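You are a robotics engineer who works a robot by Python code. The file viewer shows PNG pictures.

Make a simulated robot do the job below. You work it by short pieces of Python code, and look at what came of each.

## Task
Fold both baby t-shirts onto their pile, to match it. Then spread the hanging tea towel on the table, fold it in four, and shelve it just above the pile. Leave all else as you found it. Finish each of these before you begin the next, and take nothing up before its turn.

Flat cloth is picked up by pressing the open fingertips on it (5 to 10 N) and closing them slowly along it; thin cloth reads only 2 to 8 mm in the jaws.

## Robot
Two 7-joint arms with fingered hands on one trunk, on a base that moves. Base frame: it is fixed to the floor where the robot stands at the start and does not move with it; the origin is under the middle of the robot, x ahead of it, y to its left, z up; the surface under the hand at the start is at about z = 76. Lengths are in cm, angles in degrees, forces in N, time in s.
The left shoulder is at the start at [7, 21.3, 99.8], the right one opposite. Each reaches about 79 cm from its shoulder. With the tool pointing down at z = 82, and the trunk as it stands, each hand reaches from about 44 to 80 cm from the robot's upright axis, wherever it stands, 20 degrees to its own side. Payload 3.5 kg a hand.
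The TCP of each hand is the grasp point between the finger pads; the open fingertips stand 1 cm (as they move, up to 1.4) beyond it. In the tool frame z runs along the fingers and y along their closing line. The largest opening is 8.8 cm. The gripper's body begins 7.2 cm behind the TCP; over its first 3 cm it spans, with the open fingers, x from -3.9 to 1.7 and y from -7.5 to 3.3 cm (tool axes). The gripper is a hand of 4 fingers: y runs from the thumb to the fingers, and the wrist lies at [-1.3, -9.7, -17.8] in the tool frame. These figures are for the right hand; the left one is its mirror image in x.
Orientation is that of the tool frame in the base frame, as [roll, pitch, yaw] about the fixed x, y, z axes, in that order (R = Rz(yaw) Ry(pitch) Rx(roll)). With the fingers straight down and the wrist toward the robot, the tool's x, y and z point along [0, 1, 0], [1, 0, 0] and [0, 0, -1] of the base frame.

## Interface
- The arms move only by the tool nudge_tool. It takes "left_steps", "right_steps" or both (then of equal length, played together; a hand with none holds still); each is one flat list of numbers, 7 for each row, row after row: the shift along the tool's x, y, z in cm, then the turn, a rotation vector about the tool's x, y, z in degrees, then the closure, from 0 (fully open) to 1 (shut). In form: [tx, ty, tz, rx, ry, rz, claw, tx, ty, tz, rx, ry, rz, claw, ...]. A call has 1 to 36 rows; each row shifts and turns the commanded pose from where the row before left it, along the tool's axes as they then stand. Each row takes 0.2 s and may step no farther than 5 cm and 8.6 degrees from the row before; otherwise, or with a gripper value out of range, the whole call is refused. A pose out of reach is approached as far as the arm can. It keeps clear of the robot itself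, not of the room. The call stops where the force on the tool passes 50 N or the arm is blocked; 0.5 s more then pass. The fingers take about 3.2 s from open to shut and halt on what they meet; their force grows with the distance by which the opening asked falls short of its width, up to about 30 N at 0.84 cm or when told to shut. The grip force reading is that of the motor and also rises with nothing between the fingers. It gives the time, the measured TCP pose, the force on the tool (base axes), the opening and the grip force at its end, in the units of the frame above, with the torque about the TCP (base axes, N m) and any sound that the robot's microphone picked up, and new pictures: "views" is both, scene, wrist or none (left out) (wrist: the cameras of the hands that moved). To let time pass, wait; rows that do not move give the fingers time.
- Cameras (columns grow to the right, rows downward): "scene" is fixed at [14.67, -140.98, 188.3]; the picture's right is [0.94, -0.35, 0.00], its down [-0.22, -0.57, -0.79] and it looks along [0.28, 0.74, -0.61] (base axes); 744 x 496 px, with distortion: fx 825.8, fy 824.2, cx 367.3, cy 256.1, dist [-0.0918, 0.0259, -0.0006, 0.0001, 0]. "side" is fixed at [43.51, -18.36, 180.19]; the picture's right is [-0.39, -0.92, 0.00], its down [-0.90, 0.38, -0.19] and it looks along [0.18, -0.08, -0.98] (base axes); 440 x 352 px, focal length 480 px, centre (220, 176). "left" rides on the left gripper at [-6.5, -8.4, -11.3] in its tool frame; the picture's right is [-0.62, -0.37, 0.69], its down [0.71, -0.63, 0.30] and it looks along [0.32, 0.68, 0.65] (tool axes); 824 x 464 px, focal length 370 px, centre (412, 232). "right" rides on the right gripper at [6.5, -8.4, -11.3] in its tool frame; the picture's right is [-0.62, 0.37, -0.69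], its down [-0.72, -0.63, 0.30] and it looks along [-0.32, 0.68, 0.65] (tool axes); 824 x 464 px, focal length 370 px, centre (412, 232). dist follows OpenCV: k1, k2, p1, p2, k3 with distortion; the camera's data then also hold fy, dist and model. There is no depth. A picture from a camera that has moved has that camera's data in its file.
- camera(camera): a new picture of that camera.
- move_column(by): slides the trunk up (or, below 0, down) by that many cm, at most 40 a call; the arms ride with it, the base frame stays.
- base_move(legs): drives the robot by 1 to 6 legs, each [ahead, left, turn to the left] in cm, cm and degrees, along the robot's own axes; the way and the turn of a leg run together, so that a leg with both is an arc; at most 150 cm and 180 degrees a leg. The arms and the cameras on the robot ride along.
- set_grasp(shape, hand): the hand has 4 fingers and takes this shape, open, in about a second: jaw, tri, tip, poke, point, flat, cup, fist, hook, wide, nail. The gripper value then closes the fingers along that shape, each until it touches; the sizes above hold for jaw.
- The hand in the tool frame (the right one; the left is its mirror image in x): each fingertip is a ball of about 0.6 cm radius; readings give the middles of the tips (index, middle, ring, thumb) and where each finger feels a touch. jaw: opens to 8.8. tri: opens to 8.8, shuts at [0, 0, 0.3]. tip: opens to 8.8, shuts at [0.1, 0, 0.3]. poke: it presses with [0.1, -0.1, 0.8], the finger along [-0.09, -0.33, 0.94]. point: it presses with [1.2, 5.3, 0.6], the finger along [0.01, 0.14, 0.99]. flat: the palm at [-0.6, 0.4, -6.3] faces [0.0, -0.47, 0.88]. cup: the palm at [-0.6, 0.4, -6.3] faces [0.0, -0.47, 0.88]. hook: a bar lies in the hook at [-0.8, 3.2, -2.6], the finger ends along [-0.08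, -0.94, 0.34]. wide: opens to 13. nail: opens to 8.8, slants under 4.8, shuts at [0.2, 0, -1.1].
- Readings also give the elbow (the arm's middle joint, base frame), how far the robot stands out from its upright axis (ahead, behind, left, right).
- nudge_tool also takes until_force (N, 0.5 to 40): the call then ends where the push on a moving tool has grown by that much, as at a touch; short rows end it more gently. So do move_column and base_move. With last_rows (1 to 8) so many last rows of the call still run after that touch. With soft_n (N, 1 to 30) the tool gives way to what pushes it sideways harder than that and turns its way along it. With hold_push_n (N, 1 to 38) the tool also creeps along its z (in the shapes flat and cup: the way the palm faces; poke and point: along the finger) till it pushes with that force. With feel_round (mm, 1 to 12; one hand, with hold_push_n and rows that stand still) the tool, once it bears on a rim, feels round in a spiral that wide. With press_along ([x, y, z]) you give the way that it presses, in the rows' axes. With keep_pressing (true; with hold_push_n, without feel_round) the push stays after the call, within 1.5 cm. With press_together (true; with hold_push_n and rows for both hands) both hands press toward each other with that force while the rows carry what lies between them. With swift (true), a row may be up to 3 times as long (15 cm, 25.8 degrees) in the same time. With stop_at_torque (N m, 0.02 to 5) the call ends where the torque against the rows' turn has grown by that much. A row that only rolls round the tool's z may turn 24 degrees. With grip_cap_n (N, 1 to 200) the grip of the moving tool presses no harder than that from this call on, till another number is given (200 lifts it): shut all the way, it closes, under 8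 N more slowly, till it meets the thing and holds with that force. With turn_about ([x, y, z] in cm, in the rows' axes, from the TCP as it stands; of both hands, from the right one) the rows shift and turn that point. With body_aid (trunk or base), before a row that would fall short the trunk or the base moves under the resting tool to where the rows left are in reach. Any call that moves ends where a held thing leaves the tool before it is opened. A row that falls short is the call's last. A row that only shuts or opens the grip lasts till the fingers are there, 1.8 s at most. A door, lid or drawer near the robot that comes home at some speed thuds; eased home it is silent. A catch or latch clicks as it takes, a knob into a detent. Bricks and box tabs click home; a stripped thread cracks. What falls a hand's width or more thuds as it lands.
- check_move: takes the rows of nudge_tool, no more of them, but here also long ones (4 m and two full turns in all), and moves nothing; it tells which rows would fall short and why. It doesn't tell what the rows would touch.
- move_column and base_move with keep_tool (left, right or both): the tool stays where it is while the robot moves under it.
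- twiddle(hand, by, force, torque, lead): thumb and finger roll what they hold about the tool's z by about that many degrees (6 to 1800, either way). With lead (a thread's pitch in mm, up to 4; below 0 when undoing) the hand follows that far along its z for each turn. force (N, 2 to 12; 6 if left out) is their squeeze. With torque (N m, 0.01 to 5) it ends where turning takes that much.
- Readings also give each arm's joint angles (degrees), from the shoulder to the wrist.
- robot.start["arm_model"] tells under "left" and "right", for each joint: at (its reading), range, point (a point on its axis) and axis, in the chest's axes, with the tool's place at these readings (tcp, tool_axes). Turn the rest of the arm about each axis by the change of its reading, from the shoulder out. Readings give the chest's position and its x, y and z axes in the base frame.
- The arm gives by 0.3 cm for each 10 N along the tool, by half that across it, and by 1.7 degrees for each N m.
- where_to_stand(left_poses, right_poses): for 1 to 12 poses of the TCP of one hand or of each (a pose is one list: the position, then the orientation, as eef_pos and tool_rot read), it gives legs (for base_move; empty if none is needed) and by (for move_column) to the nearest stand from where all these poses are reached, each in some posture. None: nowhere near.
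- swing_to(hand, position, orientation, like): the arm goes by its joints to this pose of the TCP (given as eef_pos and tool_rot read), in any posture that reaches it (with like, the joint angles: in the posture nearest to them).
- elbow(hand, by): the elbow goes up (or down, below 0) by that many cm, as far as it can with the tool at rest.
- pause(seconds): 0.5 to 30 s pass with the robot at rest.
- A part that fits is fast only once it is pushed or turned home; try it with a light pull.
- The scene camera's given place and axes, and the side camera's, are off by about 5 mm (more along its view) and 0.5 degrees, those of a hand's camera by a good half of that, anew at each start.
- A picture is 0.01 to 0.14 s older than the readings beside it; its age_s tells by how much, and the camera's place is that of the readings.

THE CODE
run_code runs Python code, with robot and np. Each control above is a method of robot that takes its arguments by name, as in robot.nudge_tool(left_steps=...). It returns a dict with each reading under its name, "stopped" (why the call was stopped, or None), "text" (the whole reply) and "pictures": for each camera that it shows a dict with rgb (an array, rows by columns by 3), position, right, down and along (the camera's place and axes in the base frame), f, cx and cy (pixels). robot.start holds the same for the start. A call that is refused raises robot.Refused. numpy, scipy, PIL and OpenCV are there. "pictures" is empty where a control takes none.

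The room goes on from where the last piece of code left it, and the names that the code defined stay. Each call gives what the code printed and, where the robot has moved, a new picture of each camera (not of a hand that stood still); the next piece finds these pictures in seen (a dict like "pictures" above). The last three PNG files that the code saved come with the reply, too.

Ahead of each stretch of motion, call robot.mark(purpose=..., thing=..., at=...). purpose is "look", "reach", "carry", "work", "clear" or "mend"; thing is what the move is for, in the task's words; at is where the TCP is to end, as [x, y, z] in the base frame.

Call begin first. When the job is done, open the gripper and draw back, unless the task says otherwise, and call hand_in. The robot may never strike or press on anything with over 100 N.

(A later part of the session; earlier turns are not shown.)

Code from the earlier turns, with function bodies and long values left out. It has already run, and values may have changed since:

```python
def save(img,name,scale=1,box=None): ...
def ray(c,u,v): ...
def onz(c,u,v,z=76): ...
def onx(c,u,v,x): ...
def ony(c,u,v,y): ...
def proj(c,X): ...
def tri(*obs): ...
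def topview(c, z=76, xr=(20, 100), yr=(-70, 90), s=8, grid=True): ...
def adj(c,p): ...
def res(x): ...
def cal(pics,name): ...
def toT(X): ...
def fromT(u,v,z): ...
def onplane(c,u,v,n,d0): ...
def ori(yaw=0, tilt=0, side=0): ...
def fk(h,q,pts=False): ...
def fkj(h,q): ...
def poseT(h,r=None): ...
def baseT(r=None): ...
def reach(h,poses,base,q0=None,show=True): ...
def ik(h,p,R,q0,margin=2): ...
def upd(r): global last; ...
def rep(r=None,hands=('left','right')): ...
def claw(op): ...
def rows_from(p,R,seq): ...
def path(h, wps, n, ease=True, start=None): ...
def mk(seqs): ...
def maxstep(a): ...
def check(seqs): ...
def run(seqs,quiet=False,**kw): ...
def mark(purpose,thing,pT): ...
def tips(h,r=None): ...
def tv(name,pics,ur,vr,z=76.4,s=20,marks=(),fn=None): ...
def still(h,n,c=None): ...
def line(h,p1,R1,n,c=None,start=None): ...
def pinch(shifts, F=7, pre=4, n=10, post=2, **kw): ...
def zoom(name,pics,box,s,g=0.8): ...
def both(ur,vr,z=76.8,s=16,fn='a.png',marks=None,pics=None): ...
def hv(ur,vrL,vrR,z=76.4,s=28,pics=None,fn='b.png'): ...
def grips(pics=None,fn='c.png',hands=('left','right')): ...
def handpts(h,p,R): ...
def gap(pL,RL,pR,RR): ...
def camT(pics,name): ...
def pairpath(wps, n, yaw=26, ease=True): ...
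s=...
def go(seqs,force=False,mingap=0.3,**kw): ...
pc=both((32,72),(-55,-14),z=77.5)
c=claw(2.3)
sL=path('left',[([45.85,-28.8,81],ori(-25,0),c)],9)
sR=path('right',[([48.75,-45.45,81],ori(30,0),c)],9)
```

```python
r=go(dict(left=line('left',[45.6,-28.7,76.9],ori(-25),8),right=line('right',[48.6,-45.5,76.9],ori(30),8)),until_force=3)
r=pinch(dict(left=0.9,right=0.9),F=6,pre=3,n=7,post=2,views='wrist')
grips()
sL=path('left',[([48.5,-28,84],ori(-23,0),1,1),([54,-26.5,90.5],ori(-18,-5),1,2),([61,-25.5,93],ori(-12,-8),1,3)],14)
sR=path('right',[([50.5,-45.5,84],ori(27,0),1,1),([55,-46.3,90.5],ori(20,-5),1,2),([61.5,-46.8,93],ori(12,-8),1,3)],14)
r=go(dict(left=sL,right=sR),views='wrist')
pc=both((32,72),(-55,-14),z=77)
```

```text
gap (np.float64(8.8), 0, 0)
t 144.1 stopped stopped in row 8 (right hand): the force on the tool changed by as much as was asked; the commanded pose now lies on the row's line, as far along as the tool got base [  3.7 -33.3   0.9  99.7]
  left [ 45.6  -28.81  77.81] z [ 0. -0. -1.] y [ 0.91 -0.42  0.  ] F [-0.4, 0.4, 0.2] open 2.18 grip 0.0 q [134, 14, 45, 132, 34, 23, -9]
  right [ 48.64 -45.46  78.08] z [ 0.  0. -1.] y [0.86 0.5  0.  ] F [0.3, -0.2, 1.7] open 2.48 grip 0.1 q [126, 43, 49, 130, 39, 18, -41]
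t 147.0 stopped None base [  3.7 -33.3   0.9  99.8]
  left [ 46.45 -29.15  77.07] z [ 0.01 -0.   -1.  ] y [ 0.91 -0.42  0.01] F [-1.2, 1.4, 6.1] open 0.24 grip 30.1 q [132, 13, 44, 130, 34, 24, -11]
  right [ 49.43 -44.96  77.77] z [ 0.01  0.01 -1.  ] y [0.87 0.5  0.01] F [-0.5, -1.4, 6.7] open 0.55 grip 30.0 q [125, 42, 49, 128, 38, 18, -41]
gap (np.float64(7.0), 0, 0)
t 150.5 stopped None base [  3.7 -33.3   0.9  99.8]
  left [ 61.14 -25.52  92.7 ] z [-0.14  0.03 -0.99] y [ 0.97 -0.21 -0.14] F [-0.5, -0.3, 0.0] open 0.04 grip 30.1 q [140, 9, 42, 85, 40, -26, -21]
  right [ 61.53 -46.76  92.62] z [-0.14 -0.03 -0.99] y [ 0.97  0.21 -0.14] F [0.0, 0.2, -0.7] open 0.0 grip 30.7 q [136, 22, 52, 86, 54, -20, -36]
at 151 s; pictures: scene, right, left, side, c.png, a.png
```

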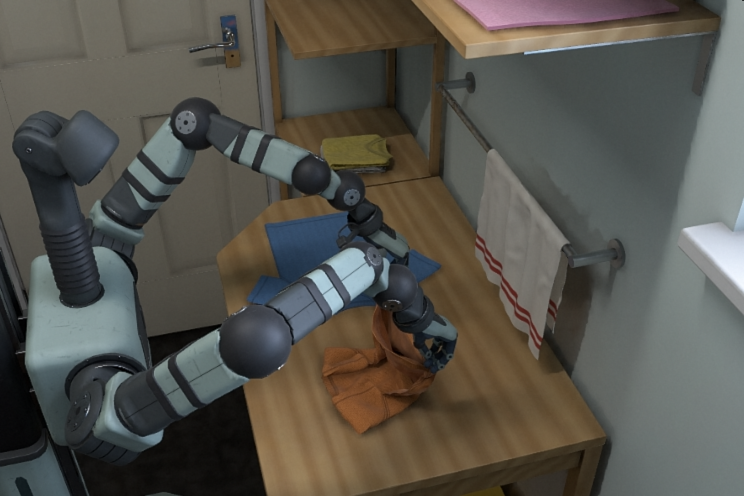

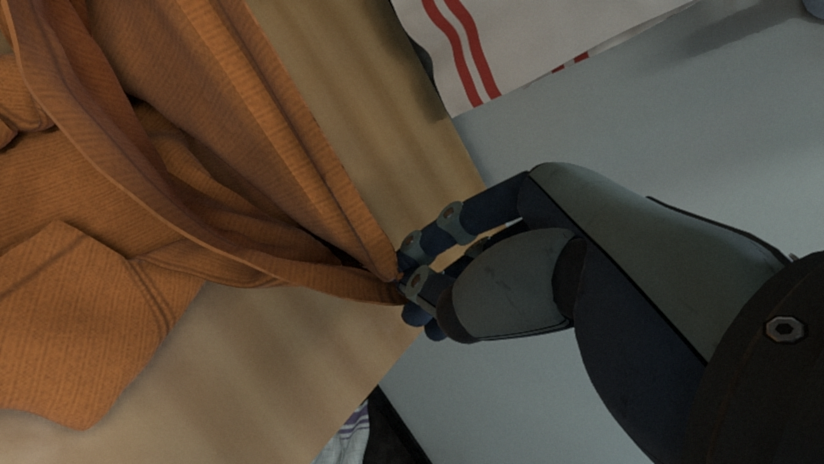

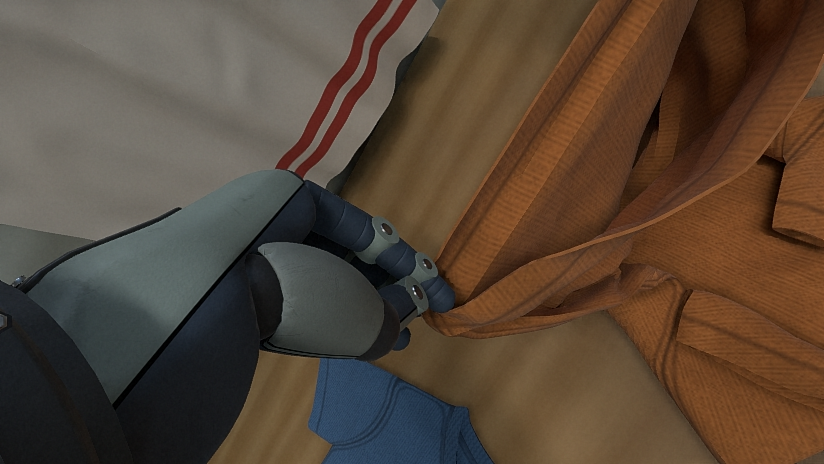

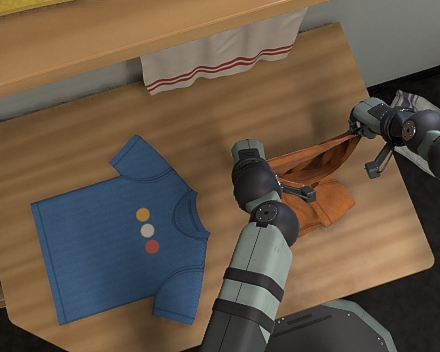

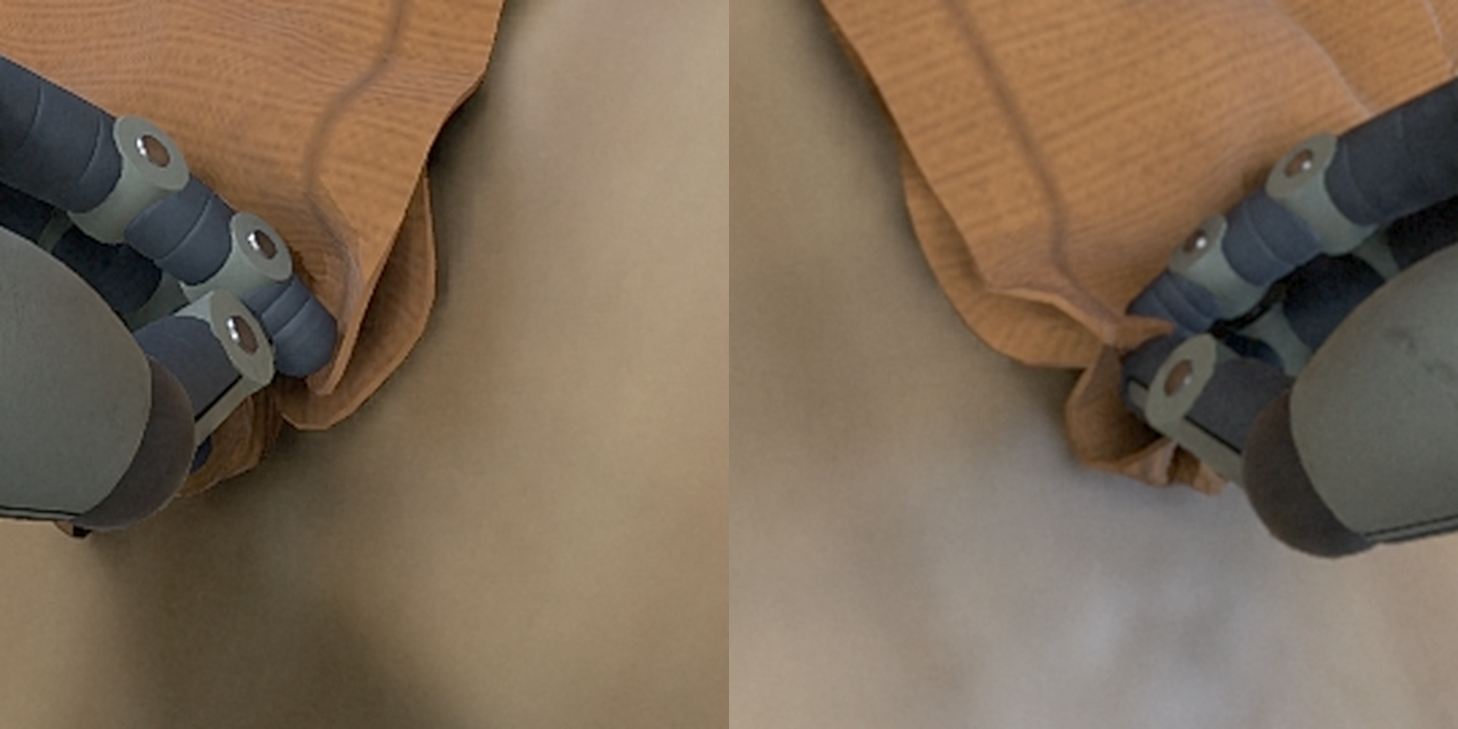

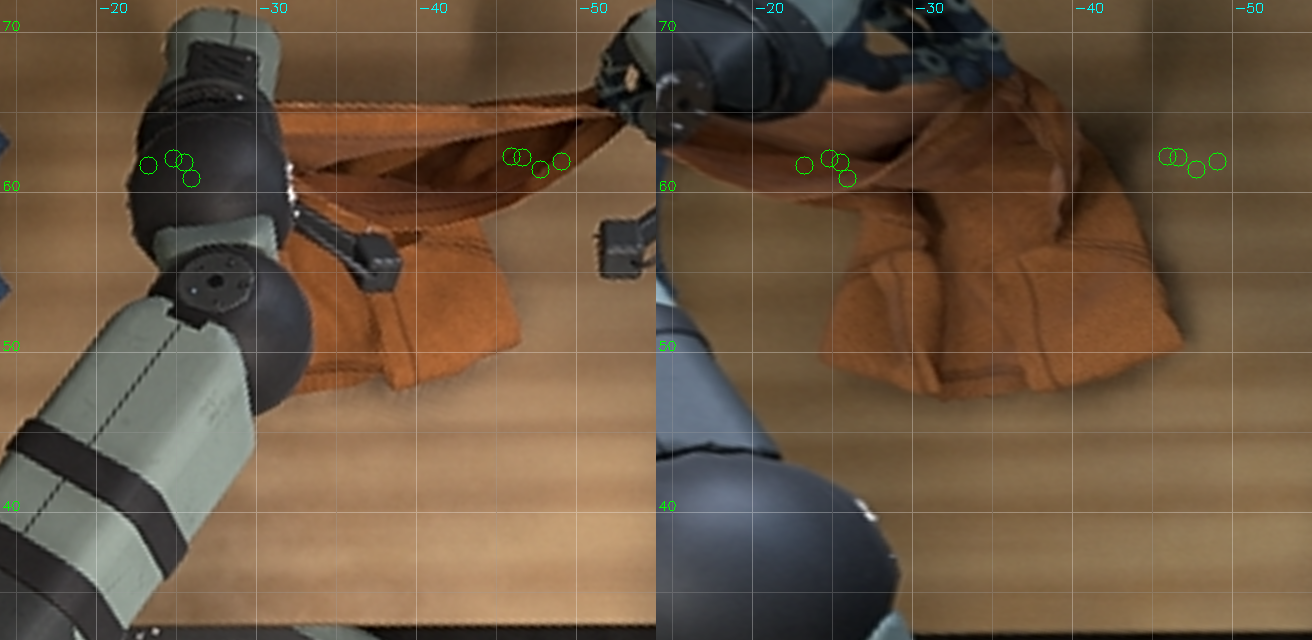

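```python
mark('mend','orange baby t-shirt',[73.5,-36.5,78.5])
s=pairpath([(58,-36.3,103,10.9,0,1,1),(52,-36.5,113,11.1,5,1,2)],13,yaw=12)
r=go(s,views='both')
zoom('scene',r['pictures'],(250,150,490,420),4).save('b.png')
```

```text
gap (np.float64(7.1), 0, 0)
t 153.9 stopped stopped in row 13 (right hand): the held thing left the tool; the commanded pose is now the measured one base [  3.7 -33.3   0.9  99.8]
  left [ 52.03 -25.37 113.07] z [ 0.08 -0.02 -1.  ] y [ 0.97 -0.21  0.08] F [-0.5, -1.3, 0.0] open 0.04 grip 30.2 q [165, 16, 55, 89, 56, -36, -24]
  right [ 52.09 -47.42 112.97] z [ 0.08  0.01 -1.  ] y [0.98 0.21 0.08] F [0.0, 1.1, -0.3] open 0.0 grip 29.8 q [163, 28, 59, 92, 67, -31, -35]
at 154 s; pictures: scene, right, left, side, b.png
```

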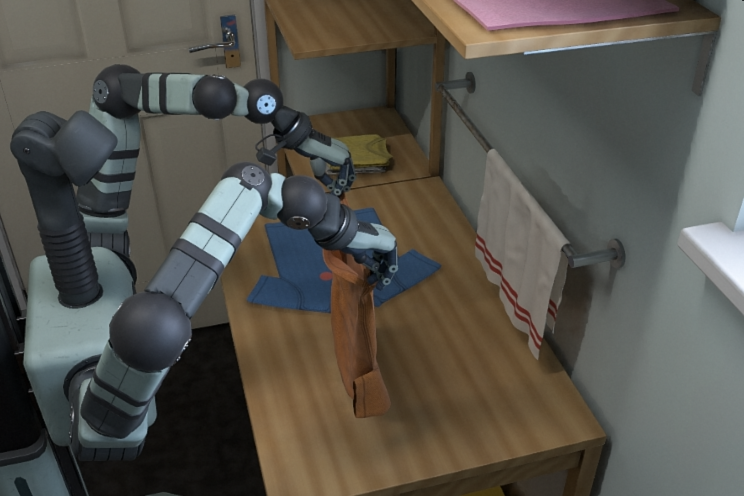

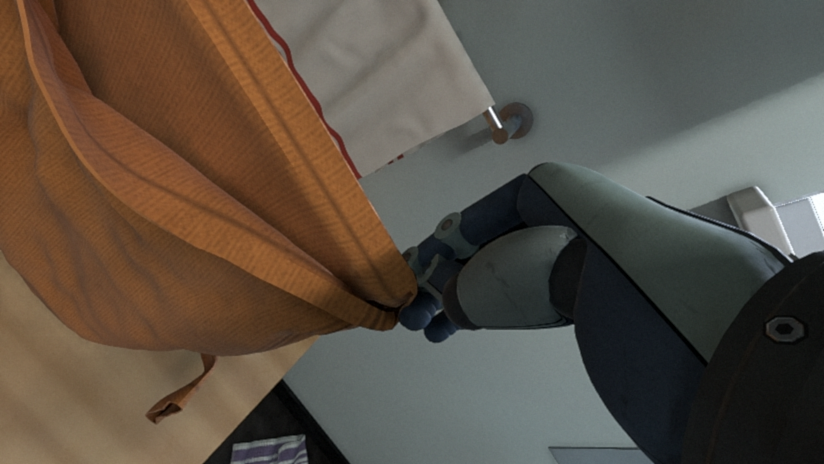

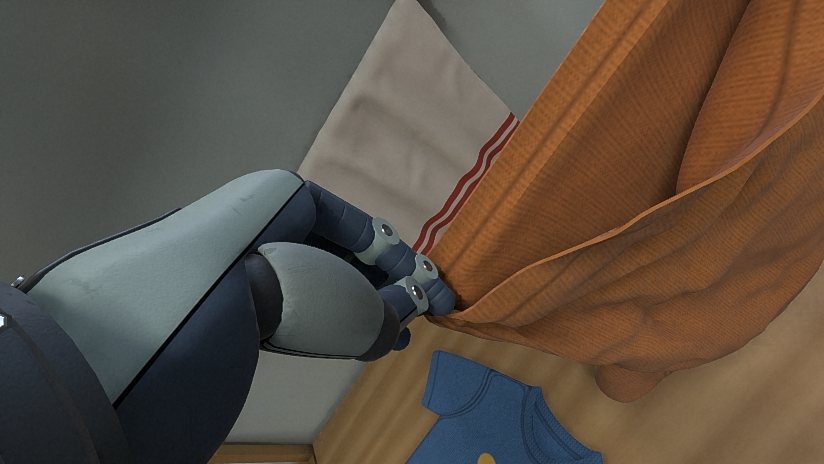

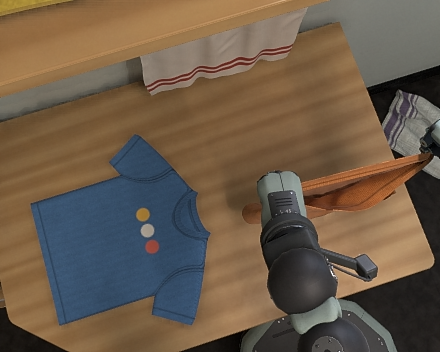

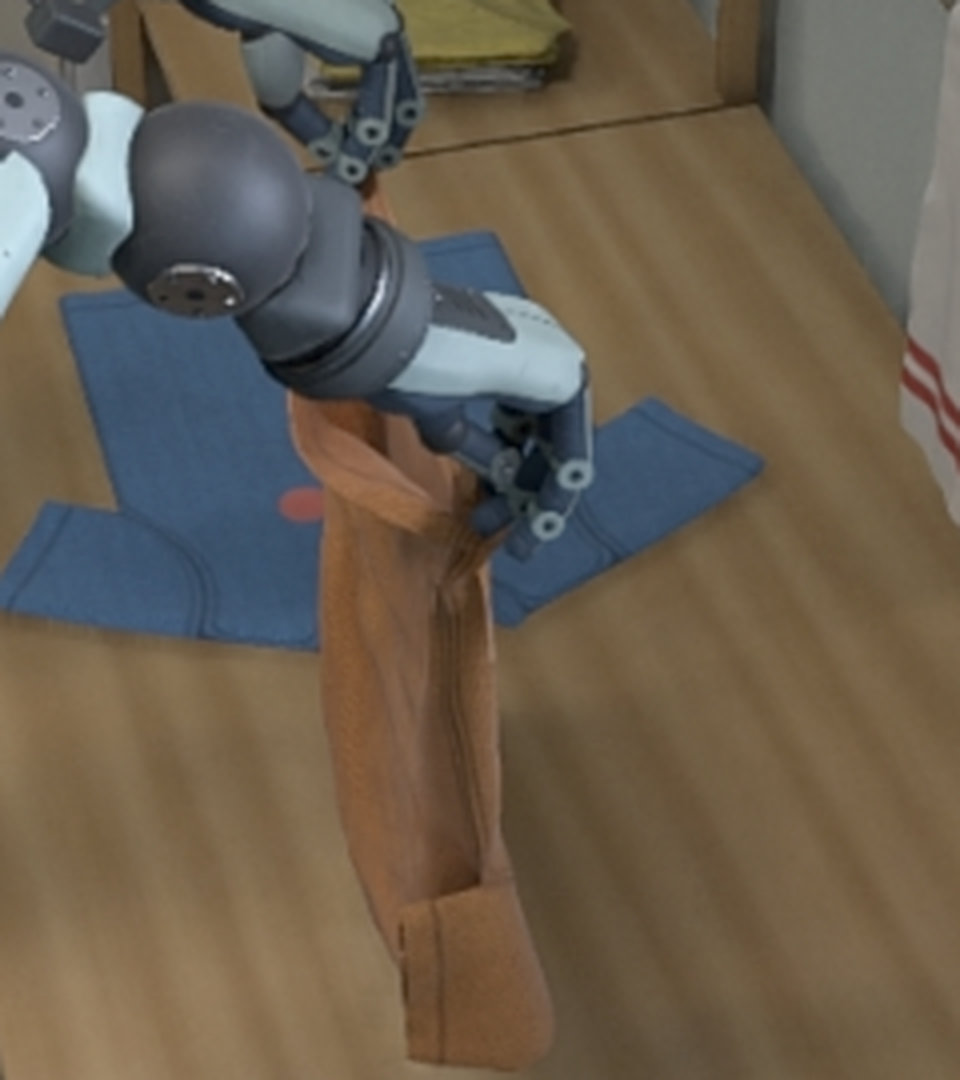

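```python
s=pairpath([(44,-36.5,112,10.7,5,1,1),(47,-36.5,107,10.7,3,1,1.7),(56,-36.5,97,10.7,0,1,3.1),(65.5,-36.5,87,10.7,0,1,4.5),(71.5,-36.5,81,10.7,0,1,5.5),(74,-36.5,78.6,10.7,0,1,6)],32,yaw=12)
r=go(s,views='both')
pc=both((32,84),(-60,-10),z=76.8,s=14)
```

```text
gap (np.float64(7.8), 0, 0)
t 163.8 stopped None base [  3.7 -33.3   0.9  99.7]
  left [ 74.08 -25.81  78.59] z [ 0.  0. -1.] y [ 0.98 -0.21  0.  ] F [-0.5, -0.5, 0.1] open 0.04 grip 30.0 q [108, 2, 44, 50, 34, -15, -37]
  right [ 74.04 -47.24  78.55] z [-0.  0. -1.] y [ 0.98  0.21 -0.  ] F [-0.3, 0.3, -0.4] open 0.0 grip 29.3 q [109, 14, 46, 58, 34, -12, -44]
at 164 s; pictures: scene, right, left, side, a.png
```

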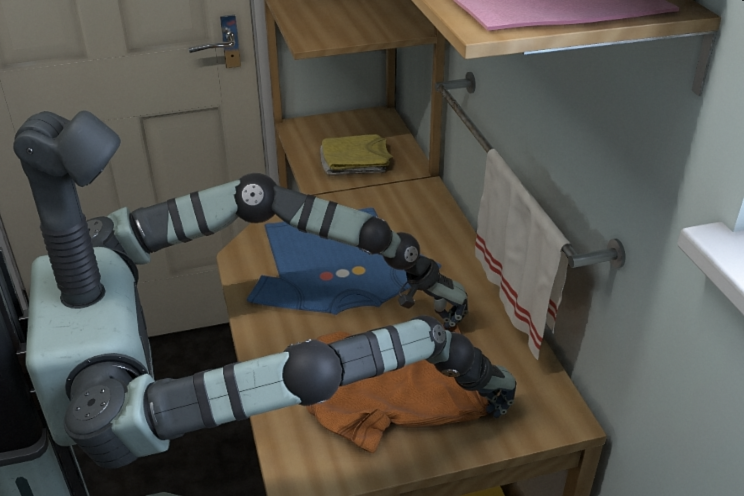

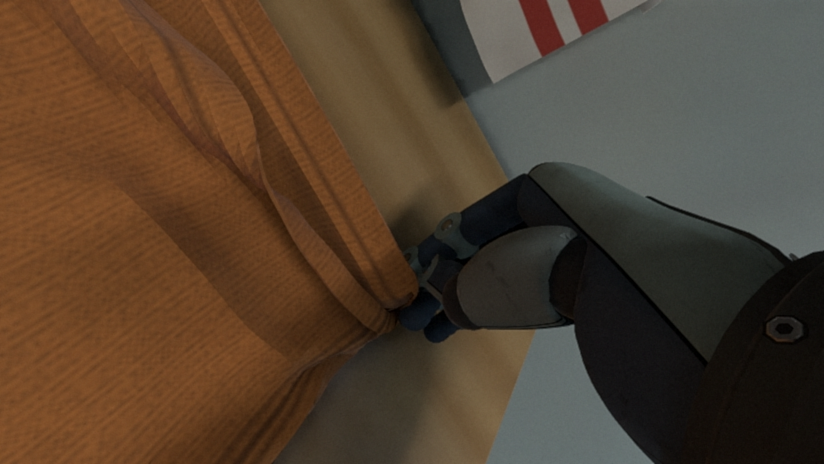

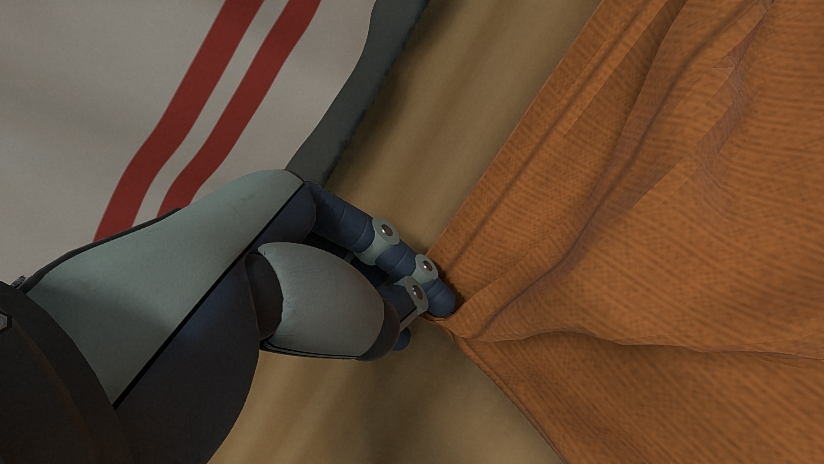

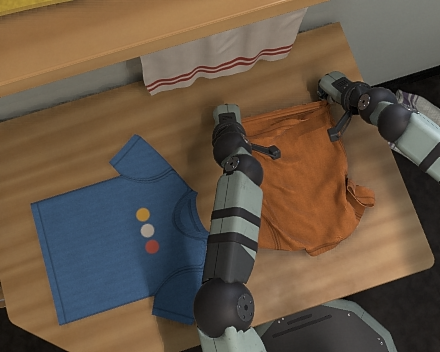

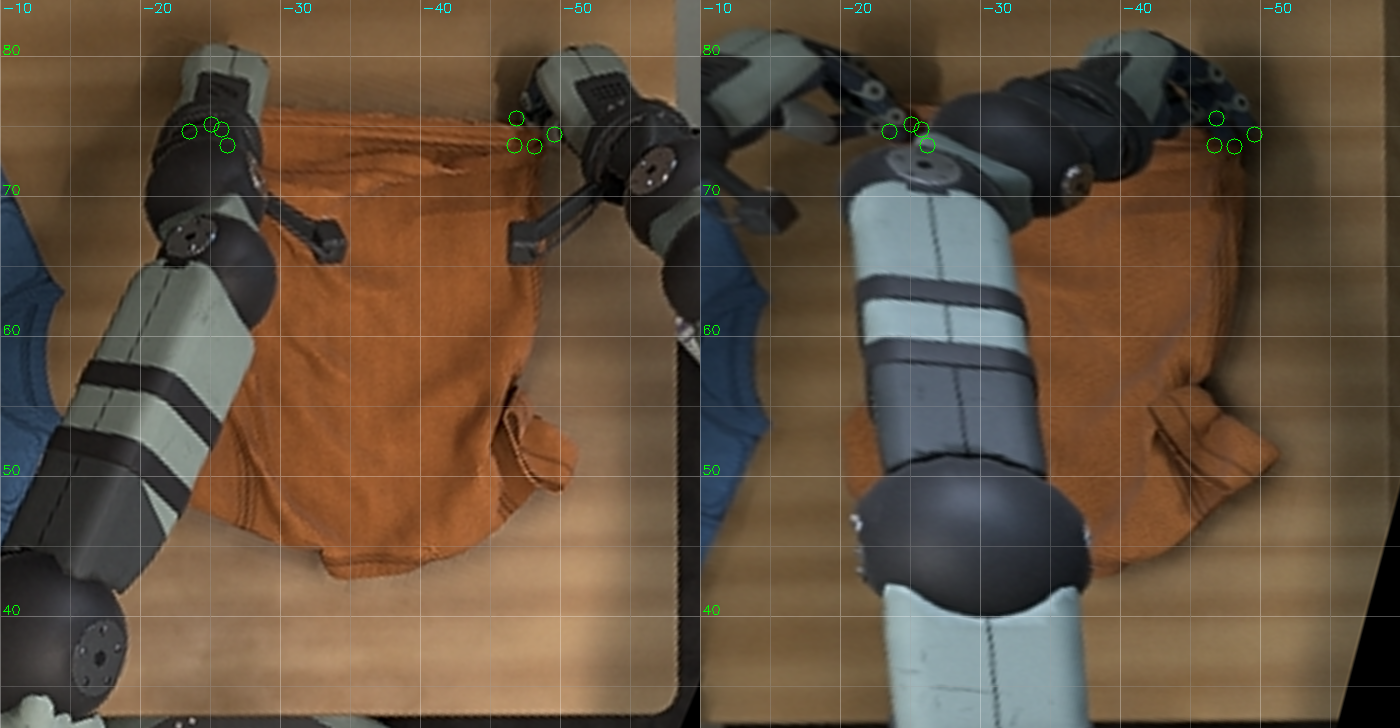

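```python
c=claw(3.0)
sL=path('left',[([75.8,-25.4,78.8],ori(-12,0),c,6),([75,-24.5,83],ori(-12,0),c,9),([62,-23,90],ori(-15,0),c,14),([46,-22,89],ori(-20,0),c,20)],20,ease=False)
sR=path('right',[([75.8,-47.6,78.8],ori(12,0),c,6),([75,-48.5,83],ori(12,0),c,9),([62,-50,90],ori(15,0),c,14),([46,-51,89],ori(20,0),c,20)],20,ease=False)
r=go(dict(left=sL,right=sR),views='wrist')
hv((38,80),(-46,-14),(-58,-26),z=77,s=20)
pc=both((32,84),(-60,-10),z=76.8,s=14)
```

```text
gap (np.float64(7.9), 0, 0)
t 169.0 stopped None base [  3.7 -33.3   0.9  99.8]
  left [ 45.9  -22.08  89.04] z [ 0. -0. -1.] y [ 0.94 -0.34  0.  ] F [-0.1, -0.1, 0.2] open 2.93 grip 0.1 q [147, 36, 56, 134, 51, 2, -14]
  right [ 45.87 -50.89  88.94] z [ 0.01 -0.   -1.  ] y [0.94 0.34 0.  ] F [0.2, 0.0, -0.2] open 3.12 grip 0.0 q [150, 52, 52, 137, 56, 1, -26]
at 169 s; pictures: scene, right, left, side, b.png, a.png
```

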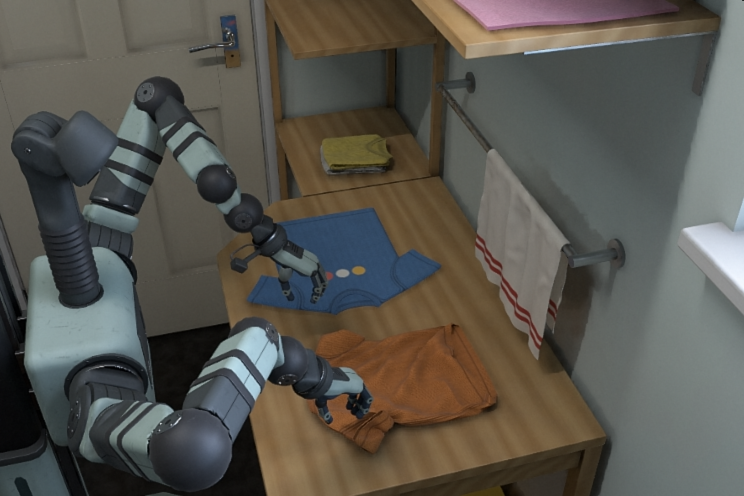

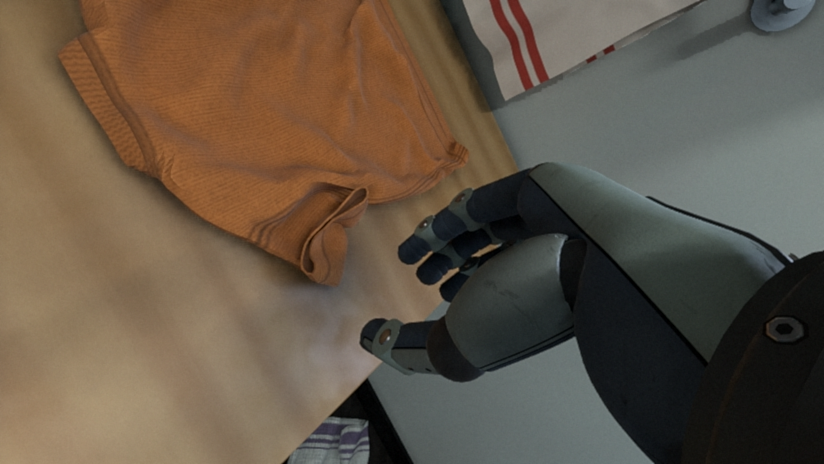

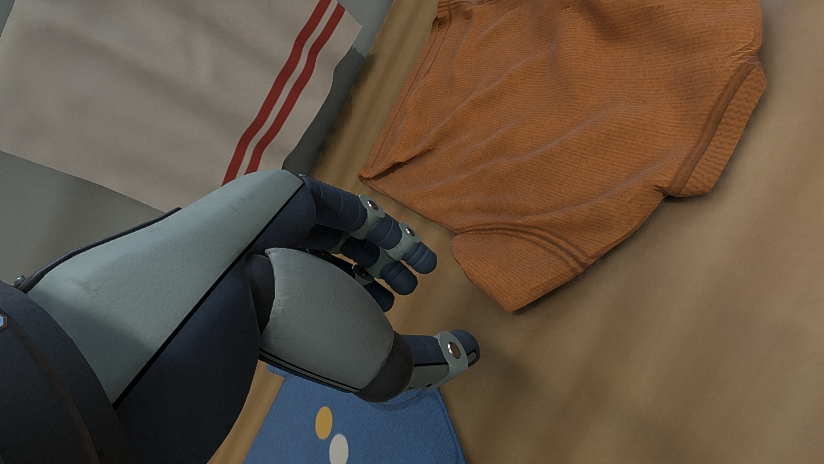

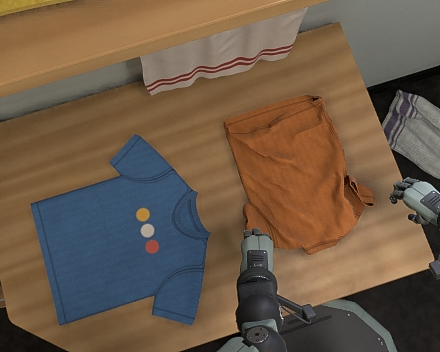

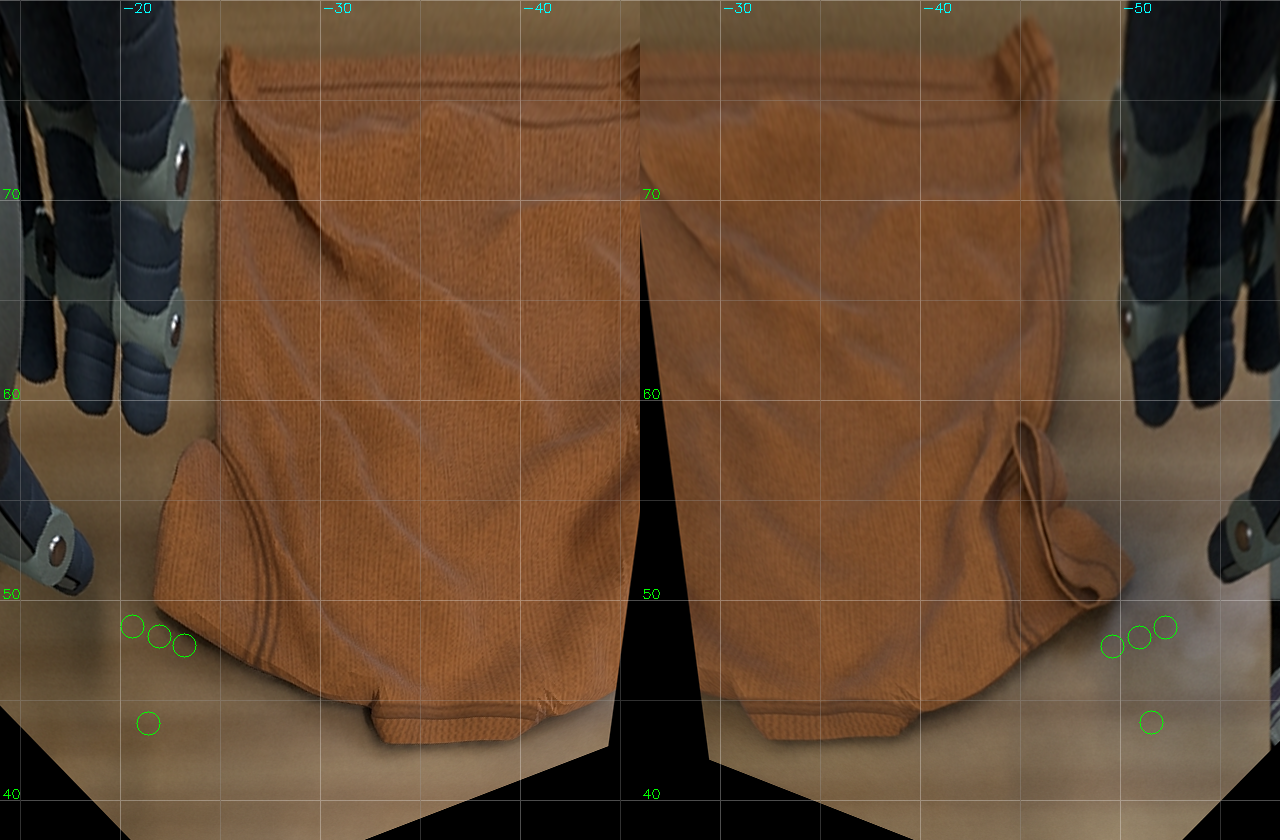

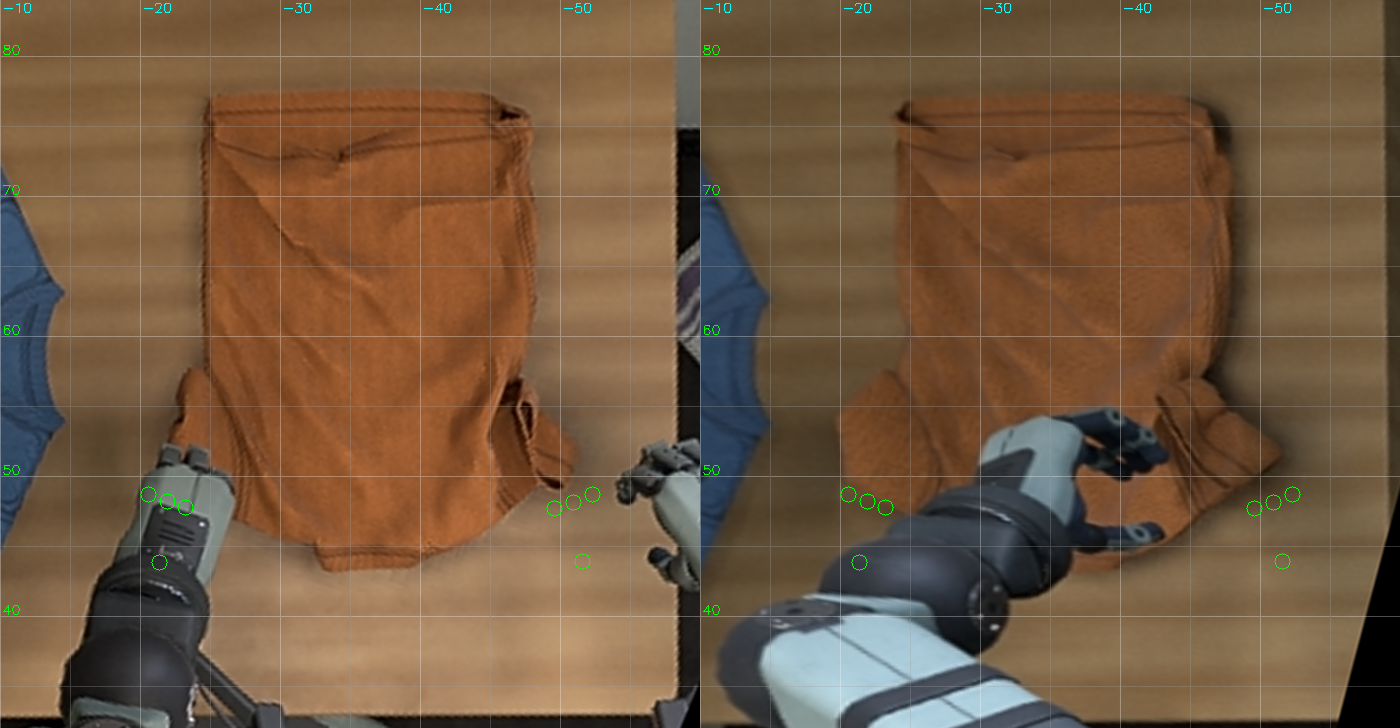

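```python
mark('mend','orange baby t-shirt',[48.6,-35.7,77.4])
c=claw(2.5)
sL=path('left',[([48.3,-26.6,80.5],ori(-27,0),c,1),([48.4,-26.7,78.9],ori(-27,0),c,1.35)],8); sR=path('right',[([48.7,-44.7,80.5],ori(33,0),c,1),([48.8,-44.6,78.9],ori(33,0),c,1.35)],8)
r=go(dict(left=sL,right=sR),views='wrist')
hv((40,62),(-40,-18),(-54,-32),z=76.7,s=30)
```

```text
gap (np.float64(10.6), 0, 0)
t 171.6 stopped None base [  3.7 -33.3   0.9  99.8]
  left [ 48.37 -26.67  78.86] z [-0.  0. -1.] y [ 0.89 -0.45 -0.  ] F [-0.3, -0.1, 0.2] open 2.54 grip 0.0 q [128, 26, 52, 127, 41, 19, -23]
  right [ 48.86 -44.57  78.85] z [-0. -0. -1.] y [ 0.84  0.55 -0.  ] F [0.0, -0.3, 0.0] open 2.54 grip 0.0 q [128, 42, 49, 129, 38, 15, -42]
at 172 s; pictures: scene, right, left, side, b.png
```

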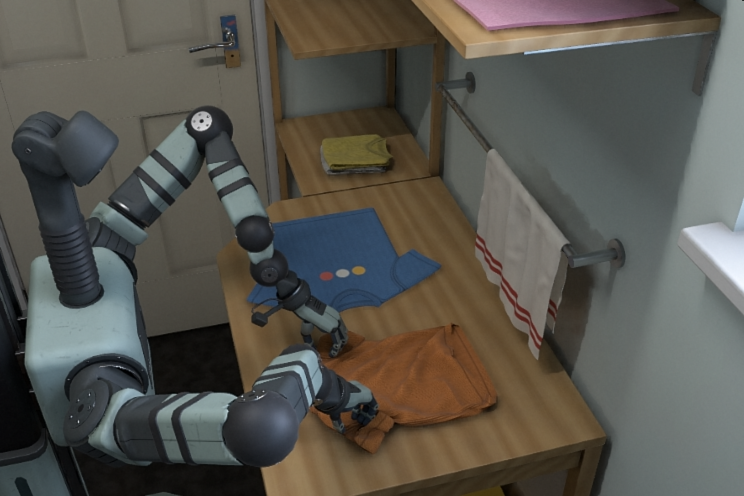

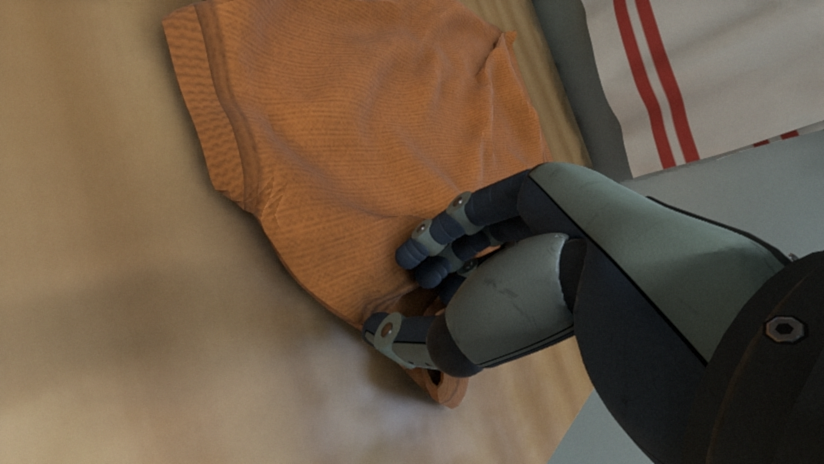

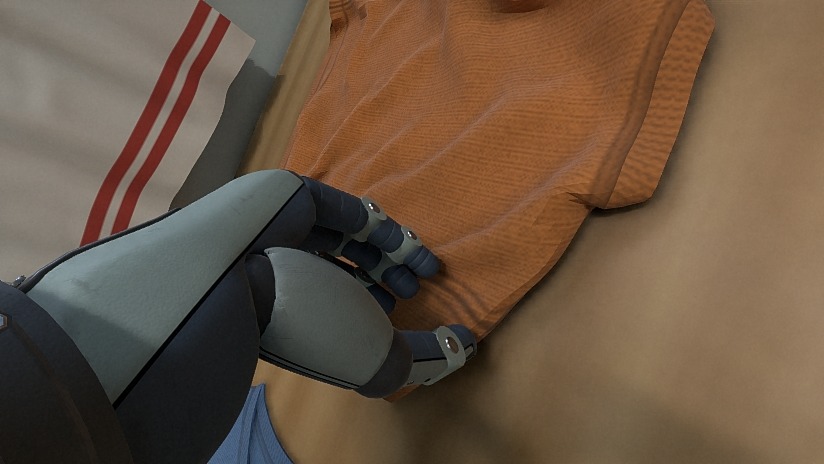

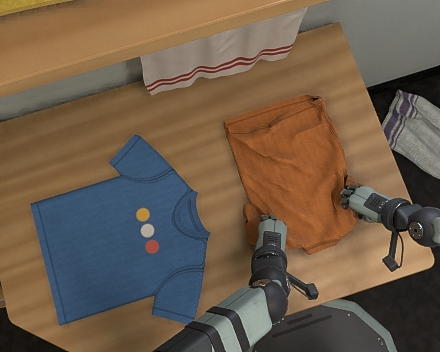

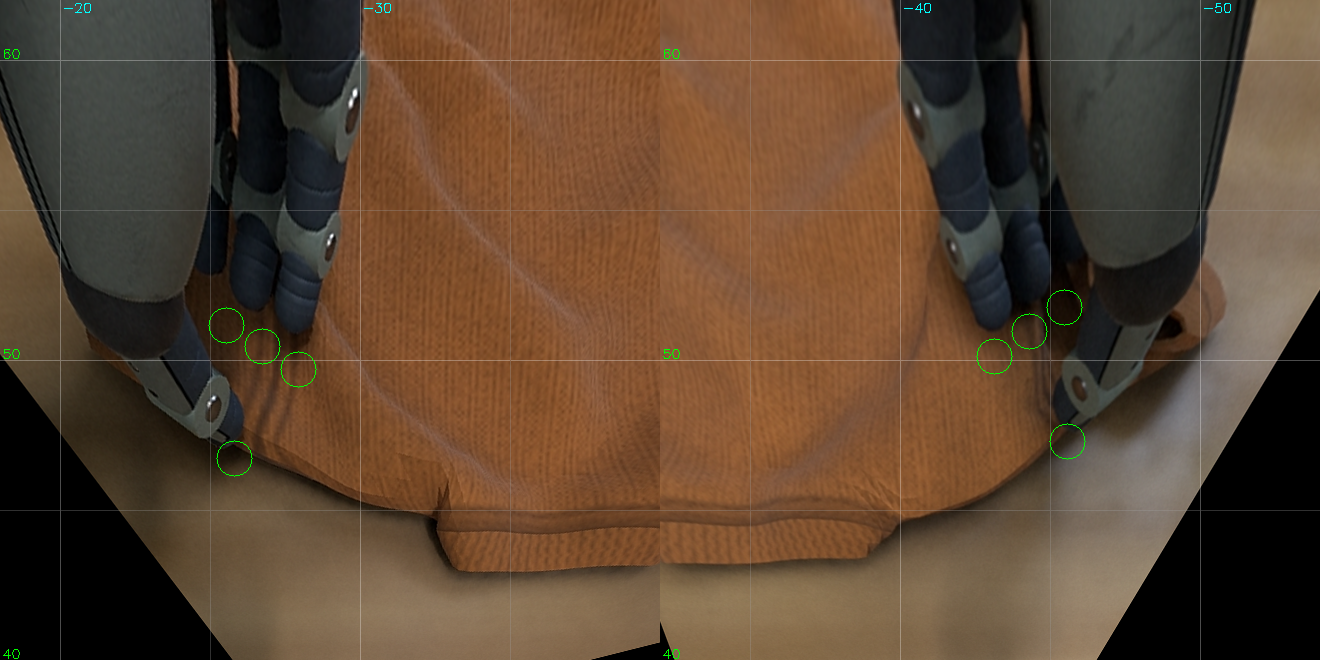

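```python
r=go(dict(left=line('left',[48.3,-26.7,76.9],ori(-27),4),right=line('right',[48.75,-44.6,76.9],ori(33),4)),until_force=3)
r=pinch(dict(left=0.9,right=0.9),F=6,pre=3,n=7,post=2,views='wrist',grip_cap_n=14)
grips()
s=pairpath([(51.5,-35.8,85,8.9,3,1,1),(59,-36,99,9.4,12,1,2.6),(69,-36.3,112,9.6,25,1,4.4)],20,yaw=22)
r=go(s,views='both')
zoom('scene',r['pictures'],(300,130,540,420),4).save('b.png')
```

```text
gap (np.float64(10.6), 0, 0)
t 173.0 stopped stopped in row 4 (right hand): the force on the tool changed by as much as was asked; the commanded pose now lies on the row's line, as far along as the tool got base [  3.7 -33.3   0.9  99.8]
  left [ 48.33 -26.67  77.62] z [-0. -0. -1.] y [ 0.89 -0.46  0.  ] F [-0.5, 0.2, 0.1] open 2.54 grip 0.1 q [125, 26, 51, 127, 39, 21, -25]
  right [ 48.79 -44.58  77.83] z [-0. -0. -1.] y [ 0.84  0.55 -0.  ] F [0.0, -0.1, 0.8] open 2.51 grip 0.0 q [124, 43, 51, 129, 39, 17, -44]
t 175.9 stopped None base [  3.7 -33.3   0.9  99.8]
  left [ 49.16 -27.1   77.12] z [ 0.   -0.01 -1.  ] y [ 0.89 -0.46  0.01] F [-0.6, 1.1, 6.2] open 1.02 grip 14.7 q [124, 25, 50, 125, 38, 21, -26]
  right [ 49.52 -44.05  77.66] z [ 0.  0. -1.] y [0.84 0.55 0.01] F [-1.9, -0.9, 7.5] open 0.79 grip 14.1 q [123, 41, 51, 127, 38, 17, -44]
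gap (np.float64(8.3), 0, 0)
t 180.5 stopped None base [  3.7 -33.3   0.9  99.7]
  left [ 69.12 -26.8  111.64] z [ 0.39 -0.15 -0.91] y [ 0.84 -0.34  0.42] F [-0.5, 0.1, -0.2] open 0.53 grip 14.2 q [142, 17, 57, 71, 37, -14, -42]
  right [ 69.13 -45.79 111.64] z [ 0.39  0.15 -0.91] y [0.84 0.34 0.42] F [0.0, 0.3, -0.6] open 0.38 grip 13.9 q [142, 28, 60, 75, 41, -13, -50]
at 181 s; pictures: scene, right, left, side, c.png, b.png
```

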